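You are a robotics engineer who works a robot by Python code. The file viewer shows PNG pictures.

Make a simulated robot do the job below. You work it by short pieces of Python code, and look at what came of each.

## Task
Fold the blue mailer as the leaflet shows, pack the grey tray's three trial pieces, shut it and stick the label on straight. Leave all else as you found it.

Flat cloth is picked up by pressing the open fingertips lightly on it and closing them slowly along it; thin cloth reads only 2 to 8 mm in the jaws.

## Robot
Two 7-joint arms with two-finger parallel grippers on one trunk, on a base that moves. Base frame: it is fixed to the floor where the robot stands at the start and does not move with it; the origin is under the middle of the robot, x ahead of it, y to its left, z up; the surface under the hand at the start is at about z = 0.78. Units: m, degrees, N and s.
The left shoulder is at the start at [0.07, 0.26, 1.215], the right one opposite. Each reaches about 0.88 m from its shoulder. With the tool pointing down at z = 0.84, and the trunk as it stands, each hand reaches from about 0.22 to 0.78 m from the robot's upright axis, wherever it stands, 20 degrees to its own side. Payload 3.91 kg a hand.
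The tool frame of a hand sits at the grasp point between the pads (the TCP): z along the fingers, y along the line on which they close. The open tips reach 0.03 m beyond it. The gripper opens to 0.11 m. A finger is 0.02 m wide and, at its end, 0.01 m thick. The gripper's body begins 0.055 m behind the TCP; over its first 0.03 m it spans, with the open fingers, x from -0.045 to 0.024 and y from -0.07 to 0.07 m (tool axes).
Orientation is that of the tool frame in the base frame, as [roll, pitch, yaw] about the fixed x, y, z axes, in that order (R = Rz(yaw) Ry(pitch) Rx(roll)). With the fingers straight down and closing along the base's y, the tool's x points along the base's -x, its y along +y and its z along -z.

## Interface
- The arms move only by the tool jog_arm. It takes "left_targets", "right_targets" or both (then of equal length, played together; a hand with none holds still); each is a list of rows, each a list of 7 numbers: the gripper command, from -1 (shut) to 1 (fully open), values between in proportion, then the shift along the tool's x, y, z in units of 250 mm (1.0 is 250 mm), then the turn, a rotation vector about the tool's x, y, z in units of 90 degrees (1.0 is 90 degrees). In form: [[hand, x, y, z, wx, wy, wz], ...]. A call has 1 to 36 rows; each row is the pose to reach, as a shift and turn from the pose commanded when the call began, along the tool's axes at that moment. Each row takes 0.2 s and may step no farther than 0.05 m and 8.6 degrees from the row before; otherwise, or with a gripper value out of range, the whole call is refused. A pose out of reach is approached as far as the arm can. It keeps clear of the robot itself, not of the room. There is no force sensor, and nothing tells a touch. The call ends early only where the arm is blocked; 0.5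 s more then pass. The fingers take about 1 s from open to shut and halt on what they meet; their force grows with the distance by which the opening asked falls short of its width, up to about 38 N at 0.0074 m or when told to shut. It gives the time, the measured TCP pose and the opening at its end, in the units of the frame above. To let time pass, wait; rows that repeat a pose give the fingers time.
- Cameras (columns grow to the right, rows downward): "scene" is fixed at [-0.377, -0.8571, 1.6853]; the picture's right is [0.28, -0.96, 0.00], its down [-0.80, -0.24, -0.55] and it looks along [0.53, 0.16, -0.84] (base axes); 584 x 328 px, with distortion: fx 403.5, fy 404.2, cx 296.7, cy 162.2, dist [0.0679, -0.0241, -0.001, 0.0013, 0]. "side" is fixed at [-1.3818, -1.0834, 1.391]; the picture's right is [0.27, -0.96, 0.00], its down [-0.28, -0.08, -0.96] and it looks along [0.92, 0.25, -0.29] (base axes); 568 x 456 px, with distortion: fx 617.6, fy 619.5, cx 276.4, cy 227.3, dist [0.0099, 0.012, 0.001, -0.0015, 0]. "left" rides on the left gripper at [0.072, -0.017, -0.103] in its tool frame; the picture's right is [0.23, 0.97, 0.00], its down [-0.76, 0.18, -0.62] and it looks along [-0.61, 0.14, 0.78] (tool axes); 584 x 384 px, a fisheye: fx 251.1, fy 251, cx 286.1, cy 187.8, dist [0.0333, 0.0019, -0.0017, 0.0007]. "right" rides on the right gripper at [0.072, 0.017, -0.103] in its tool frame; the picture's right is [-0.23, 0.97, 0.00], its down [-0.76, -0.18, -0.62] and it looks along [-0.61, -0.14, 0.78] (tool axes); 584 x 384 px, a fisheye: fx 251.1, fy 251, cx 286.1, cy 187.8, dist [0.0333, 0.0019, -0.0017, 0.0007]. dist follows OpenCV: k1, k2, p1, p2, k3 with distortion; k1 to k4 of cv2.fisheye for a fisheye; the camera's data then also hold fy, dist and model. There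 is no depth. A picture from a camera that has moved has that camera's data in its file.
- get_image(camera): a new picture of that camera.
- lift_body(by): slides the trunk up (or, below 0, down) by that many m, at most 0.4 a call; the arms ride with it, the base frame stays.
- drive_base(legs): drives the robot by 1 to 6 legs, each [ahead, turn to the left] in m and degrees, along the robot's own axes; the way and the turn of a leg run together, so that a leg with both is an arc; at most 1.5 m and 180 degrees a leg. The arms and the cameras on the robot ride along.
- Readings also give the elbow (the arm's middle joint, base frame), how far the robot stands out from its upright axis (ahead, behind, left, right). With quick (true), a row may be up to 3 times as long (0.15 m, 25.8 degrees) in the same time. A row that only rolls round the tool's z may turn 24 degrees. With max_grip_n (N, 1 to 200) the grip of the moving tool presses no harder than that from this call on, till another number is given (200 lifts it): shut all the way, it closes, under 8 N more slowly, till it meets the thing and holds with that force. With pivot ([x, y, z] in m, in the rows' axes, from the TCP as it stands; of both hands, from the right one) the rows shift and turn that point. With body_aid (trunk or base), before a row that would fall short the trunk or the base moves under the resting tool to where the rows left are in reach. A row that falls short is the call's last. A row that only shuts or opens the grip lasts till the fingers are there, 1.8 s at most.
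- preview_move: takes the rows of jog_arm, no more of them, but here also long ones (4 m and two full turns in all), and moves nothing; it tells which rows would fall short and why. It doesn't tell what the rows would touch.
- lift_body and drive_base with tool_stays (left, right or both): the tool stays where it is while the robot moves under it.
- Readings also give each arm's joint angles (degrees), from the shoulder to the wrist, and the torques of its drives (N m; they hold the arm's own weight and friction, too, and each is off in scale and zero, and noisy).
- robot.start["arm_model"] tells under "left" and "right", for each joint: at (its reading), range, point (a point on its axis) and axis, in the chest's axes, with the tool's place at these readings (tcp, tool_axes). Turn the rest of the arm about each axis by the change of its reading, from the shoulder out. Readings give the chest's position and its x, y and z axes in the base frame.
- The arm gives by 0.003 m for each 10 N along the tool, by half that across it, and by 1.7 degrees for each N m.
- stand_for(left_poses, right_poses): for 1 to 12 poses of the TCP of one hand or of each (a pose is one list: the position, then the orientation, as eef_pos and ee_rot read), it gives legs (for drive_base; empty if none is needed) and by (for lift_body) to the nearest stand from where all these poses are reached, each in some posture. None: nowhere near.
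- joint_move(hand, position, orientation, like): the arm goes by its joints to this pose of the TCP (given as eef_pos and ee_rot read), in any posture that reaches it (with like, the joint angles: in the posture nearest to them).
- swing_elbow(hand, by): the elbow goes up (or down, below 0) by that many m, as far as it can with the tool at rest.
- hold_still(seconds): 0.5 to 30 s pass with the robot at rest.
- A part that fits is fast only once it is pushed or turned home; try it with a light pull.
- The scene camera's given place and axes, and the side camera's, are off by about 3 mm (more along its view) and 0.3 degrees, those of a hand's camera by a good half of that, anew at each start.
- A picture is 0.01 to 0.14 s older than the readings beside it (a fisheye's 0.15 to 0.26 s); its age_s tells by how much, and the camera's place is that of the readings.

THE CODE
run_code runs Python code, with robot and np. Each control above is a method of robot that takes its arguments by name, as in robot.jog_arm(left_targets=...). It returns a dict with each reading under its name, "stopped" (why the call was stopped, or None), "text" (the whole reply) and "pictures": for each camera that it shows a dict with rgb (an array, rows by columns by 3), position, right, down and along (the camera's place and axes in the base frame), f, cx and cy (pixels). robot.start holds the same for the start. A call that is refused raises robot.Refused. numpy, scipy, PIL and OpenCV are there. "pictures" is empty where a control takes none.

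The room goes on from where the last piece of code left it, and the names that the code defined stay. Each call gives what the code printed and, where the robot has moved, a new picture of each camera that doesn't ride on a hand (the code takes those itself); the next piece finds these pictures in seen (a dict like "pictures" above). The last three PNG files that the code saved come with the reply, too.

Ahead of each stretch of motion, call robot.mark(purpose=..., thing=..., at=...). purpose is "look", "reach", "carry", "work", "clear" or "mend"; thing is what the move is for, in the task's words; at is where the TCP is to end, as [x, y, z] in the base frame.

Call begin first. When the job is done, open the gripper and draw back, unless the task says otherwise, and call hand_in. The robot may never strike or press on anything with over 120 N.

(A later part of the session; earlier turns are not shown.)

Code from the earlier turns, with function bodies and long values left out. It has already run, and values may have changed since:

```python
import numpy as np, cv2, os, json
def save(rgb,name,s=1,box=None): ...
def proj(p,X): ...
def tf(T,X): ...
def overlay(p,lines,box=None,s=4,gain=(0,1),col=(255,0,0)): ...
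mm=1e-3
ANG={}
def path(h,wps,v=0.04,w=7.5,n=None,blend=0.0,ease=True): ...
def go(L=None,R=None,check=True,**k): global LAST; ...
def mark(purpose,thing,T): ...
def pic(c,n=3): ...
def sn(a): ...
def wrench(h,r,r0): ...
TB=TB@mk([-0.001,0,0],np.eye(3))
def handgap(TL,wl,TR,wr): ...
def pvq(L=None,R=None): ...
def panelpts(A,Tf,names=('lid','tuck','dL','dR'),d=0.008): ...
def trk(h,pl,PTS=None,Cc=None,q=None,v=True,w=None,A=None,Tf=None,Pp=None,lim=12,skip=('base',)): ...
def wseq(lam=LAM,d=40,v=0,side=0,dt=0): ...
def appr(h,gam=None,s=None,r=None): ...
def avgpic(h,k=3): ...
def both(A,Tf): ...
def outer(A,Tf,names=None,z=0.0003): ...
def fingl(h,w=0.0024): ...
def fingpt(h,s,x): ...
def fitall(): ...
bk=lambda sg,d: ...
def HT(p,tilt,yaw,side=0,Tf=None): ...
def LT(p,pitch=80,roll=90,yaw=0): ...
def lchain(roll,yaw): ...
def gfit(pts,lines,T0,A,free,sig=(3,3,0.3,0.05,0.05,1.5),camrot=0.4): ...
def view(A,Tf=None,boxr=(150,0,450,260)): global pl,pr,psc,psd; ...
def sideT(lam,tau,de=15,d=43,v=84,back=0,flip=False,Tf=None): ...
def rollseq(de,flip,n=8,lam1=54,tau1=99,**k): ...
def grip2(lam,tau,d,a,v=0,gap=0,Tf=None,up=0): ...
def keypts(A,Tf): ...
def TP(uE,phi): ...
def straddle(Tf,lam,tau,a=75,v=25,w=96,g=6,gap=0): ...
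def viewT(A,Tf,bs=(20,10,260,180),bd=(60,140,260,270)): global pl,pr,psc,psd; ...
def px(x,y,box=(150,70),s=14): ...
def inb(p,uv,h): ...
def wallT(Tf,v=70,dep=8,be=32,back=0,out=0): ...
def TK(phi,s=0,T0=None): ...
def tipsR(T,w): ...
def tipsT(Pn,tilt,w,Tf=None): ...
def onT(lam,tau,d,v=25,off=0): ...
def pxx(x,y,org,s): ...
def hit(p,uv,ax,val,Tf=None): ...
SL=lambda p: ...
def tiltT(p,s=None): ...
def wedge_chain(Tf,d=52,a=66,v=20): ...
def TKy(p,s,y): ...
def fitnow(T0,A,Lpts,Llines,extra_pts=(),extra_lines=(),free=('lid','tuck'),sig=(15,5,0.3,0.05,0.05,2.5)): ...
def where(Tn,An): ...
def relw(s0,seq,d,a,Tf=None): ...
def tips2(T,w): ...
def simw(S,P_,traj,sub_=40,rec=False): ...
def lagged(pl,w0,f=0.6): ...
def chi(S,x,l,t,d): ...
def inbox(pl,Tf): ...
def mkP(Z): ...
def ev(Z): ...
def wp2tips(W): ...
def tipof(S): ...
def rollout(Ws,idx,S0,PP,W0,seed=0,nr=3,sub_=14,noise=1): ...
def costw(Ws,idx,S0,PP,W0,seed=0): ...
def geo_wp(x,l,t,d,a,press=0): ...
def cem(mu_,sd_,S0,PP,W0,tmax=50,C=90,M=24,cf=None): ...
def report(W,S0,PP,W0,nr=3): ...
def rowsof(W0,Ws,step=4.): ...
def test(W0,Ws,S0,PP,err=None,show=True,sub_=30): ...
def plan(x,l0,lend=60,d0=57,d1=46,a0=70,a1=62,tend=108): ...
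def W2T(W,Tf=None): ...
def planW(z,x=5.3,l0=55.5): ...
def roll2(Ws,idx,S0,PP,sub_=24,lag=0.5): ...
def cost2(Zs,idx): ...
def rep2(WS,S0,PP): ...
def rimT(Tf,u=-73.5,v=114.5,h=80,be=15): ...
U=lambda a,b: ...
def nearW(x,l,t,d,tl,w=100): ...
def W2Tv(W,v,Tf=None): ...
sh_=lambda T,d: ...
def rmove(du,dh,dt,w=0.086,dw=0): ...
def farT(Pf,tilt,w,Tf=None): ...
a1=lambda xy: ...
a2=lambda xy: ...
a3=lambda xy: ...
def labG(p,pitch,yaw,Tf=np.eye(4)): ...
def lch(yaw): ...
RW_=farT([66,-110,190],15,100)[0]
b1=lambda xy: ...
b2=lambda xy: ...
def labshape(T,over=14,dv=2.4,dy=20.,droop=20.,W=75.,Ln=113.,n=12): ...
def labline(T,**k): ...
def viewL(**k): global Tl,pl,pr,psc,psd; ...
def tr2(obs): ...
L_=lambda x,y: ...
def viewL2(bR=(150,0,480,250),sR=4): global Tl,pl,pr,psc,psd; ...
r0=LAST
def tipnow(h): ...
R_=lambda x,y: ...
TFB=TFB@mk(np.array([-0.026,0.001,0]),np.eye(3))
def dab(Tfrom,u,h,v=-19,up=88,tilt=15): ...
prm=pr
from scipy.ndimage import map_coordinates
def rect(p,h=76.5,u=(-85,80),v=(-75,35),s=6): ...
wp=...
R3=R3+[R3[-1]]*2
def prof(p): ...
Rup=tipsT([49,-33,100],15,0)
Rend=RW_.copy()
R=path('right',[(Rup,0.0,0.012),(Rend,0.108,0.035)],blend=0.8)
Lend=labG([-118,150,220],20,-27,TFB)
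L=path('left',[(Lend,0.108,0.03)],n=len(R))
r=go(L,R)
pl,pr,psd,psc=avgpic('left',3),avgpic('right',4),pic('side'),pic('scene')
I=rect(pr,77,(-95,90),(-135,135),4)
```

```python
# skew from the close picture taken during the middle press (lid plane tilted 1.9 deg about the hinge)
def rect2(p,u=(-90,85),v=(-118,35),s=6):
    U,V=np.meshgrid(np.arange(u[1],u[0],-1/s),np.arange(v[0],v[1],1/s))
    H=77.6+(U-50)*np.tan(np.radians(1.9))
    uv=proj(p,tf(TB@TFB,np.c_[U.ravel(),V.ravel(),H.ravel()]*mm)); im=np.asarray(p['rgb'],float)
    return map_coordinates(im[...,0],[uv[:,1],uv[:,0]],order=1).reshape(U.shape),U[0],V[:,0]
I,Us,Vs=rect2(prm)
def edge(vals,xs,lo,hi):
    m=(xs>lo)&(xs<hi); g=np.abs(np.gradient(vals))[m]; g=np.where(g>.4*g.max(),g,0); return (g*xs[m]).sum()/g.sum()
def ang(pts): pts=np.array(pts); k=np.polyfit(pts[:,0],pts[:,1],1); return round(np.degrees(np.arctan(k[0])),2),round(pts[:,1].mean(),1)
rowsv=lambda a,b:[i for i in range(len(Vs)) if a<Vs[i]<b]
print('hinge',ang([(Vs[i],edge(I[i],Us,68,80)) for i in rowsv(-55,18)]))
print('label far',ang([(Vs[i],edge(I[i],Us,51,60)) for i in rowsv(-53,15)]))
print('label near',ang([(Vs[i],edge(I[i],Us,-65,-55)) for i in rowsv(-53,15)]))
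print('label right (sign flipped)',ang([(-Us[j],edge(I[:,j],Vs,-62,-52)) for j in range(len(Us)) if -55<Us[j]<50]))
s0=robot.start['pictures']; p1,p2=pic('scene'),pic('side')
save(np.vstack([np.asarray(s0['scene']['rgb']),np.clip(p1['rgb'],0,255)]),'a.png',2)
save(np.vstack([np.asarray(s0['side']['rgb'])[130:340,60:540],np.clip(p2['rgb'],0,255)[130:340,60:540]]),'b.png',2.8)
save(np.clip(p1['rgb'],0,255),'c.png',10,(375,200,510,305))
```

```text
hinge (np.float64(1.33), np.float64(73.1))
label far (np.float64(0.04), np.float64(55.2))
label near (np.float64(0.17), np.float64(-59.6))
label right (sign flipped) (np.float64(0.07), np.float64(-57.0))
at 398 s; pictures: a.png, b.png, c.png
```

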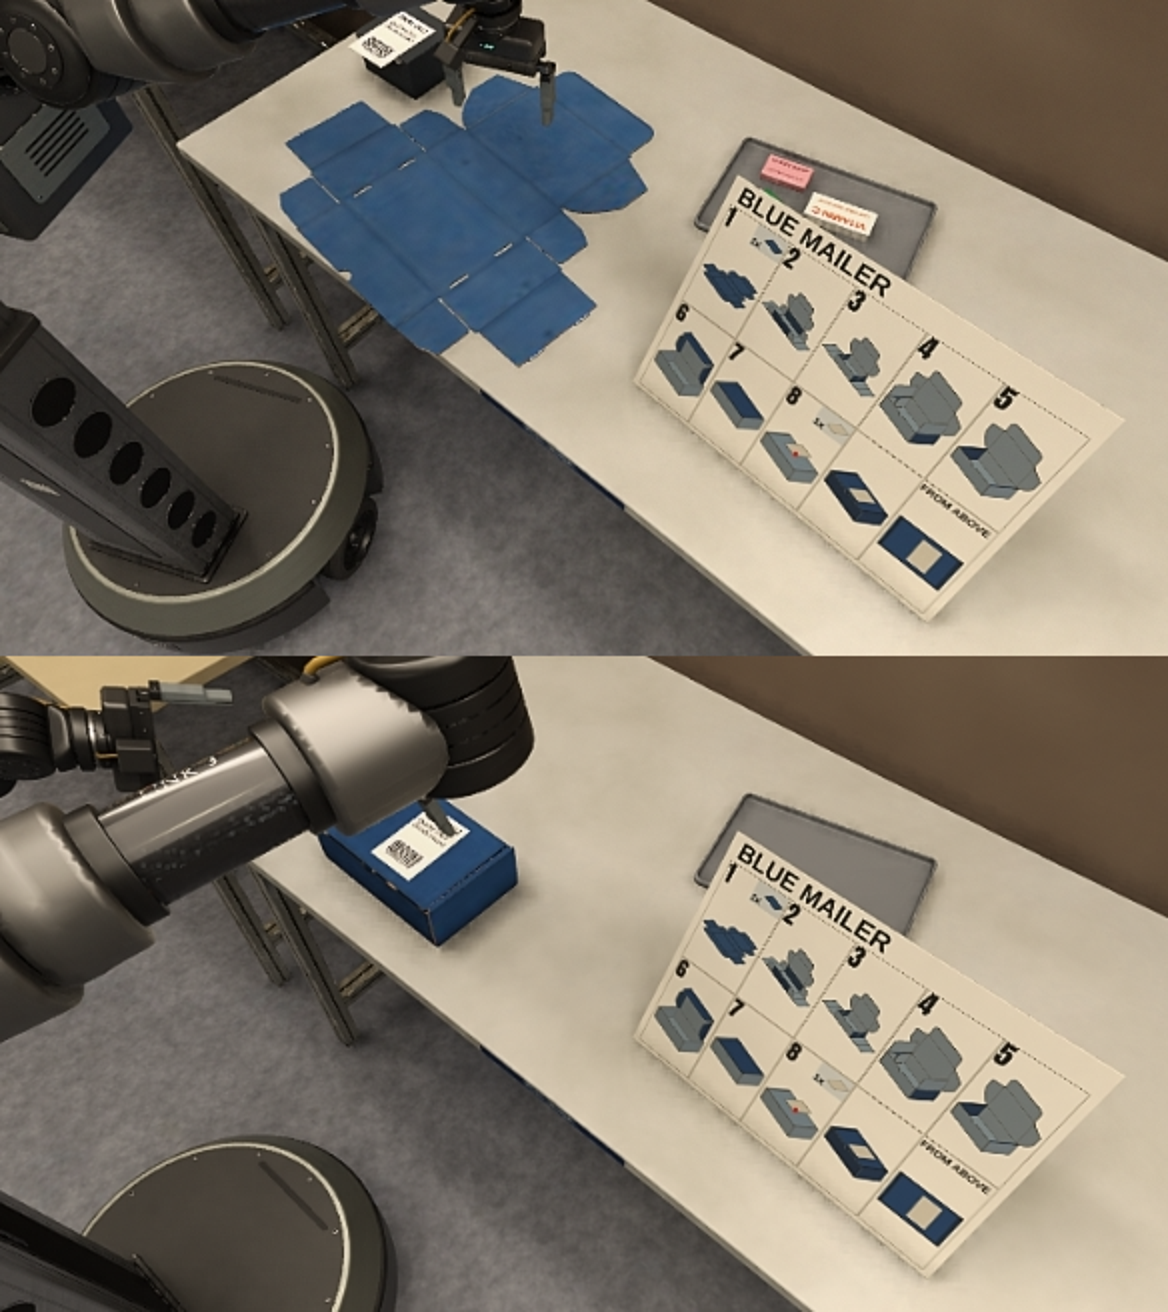

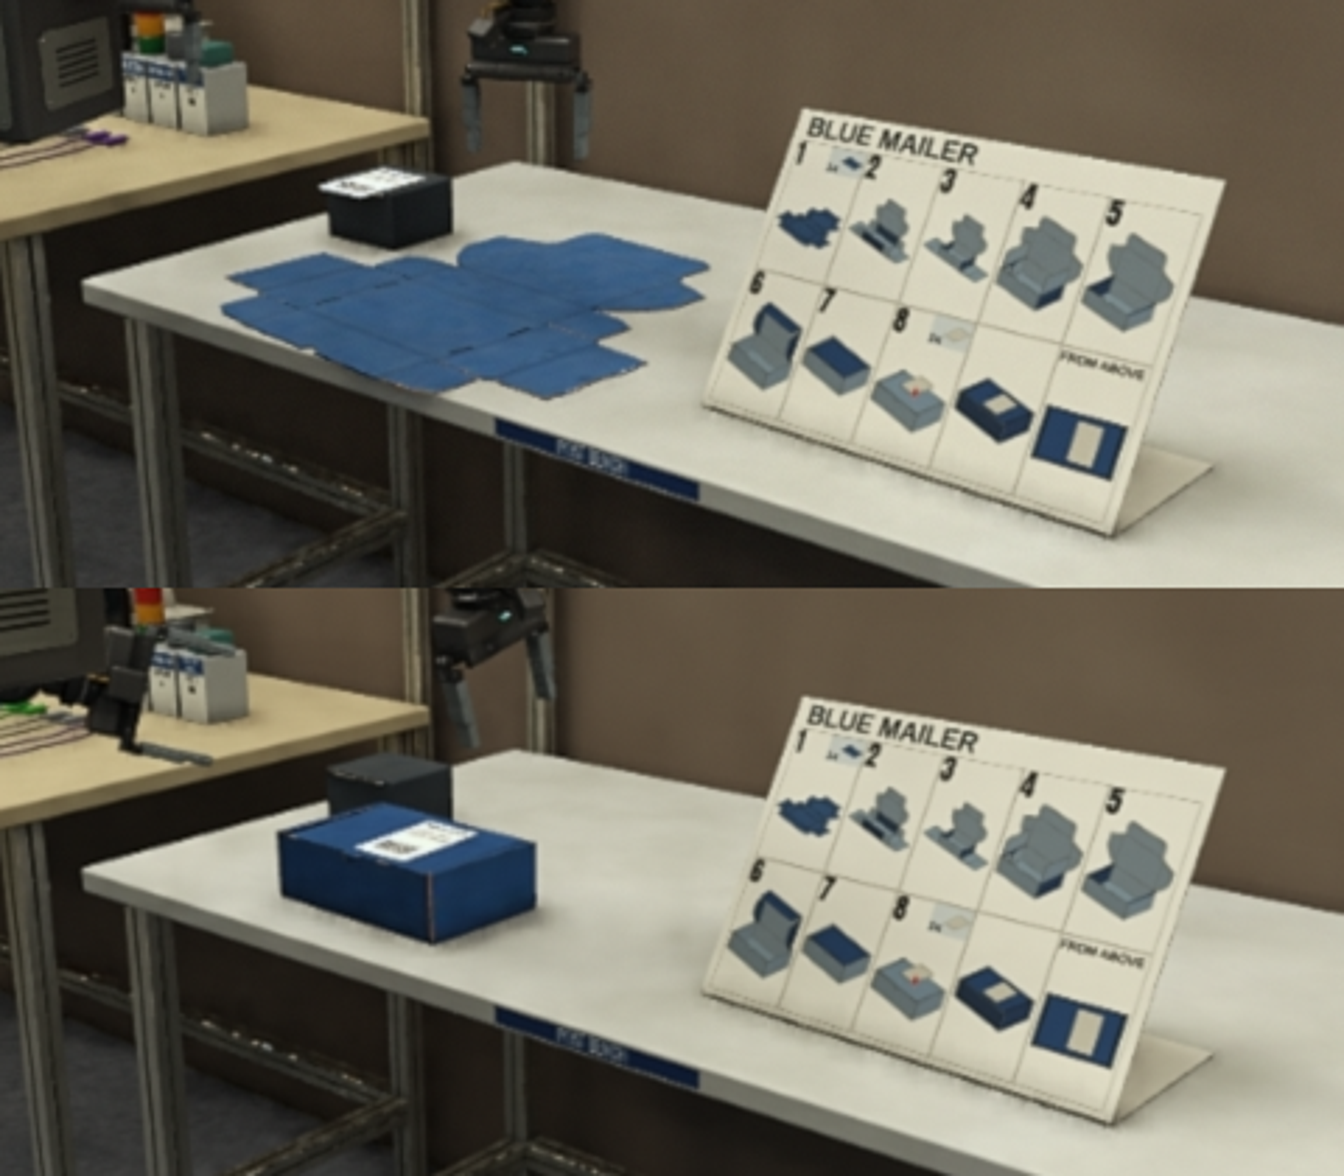

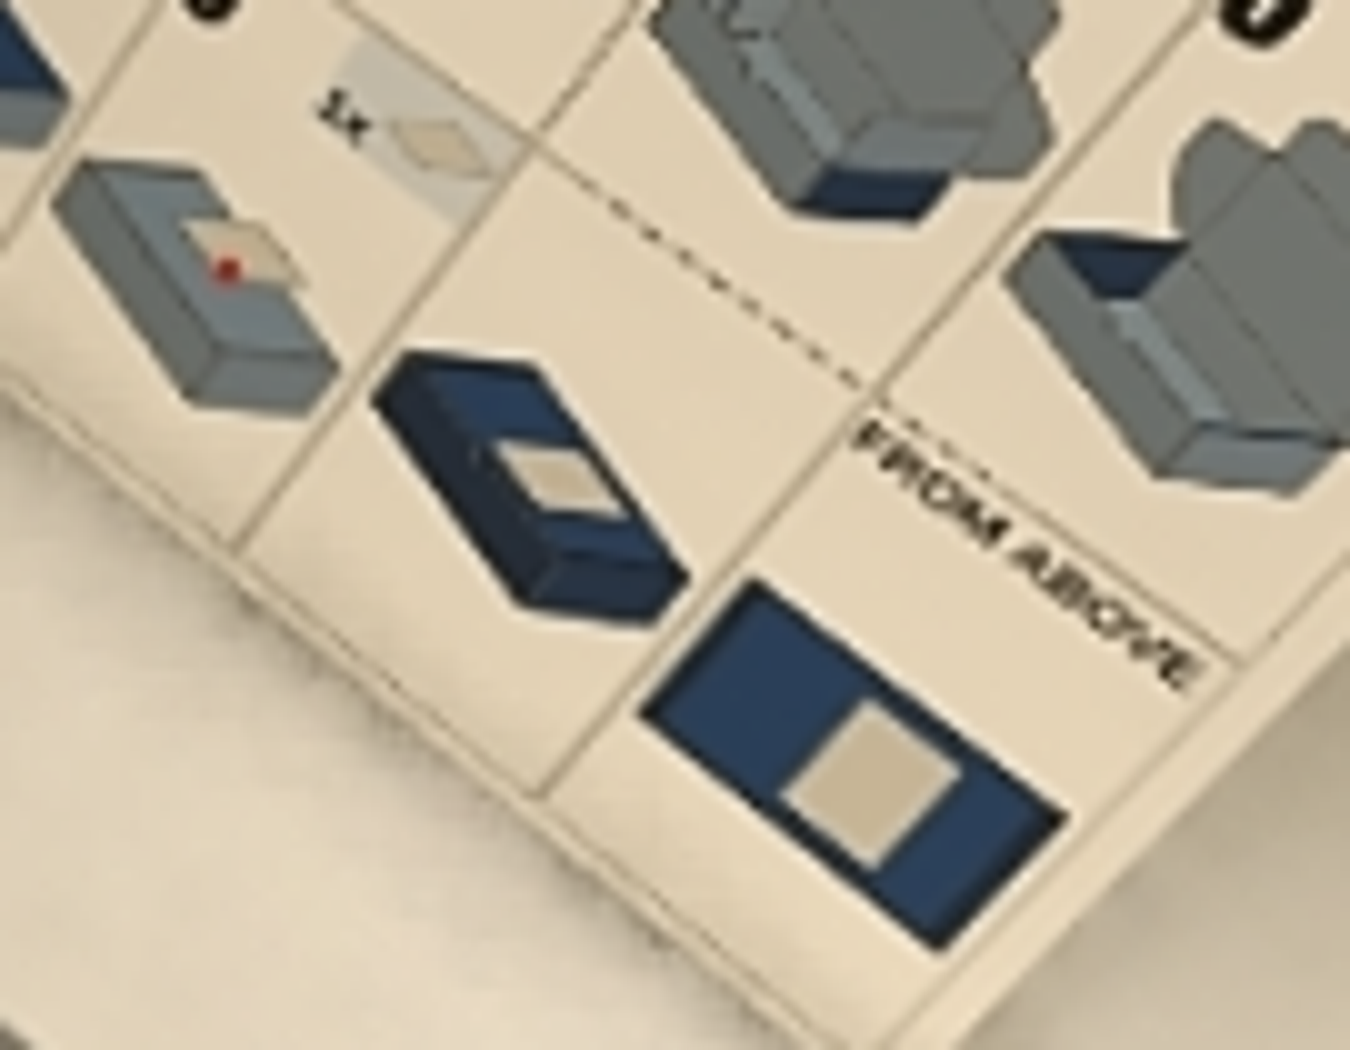

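Request:
hand_in()

```text
Handed in.
```

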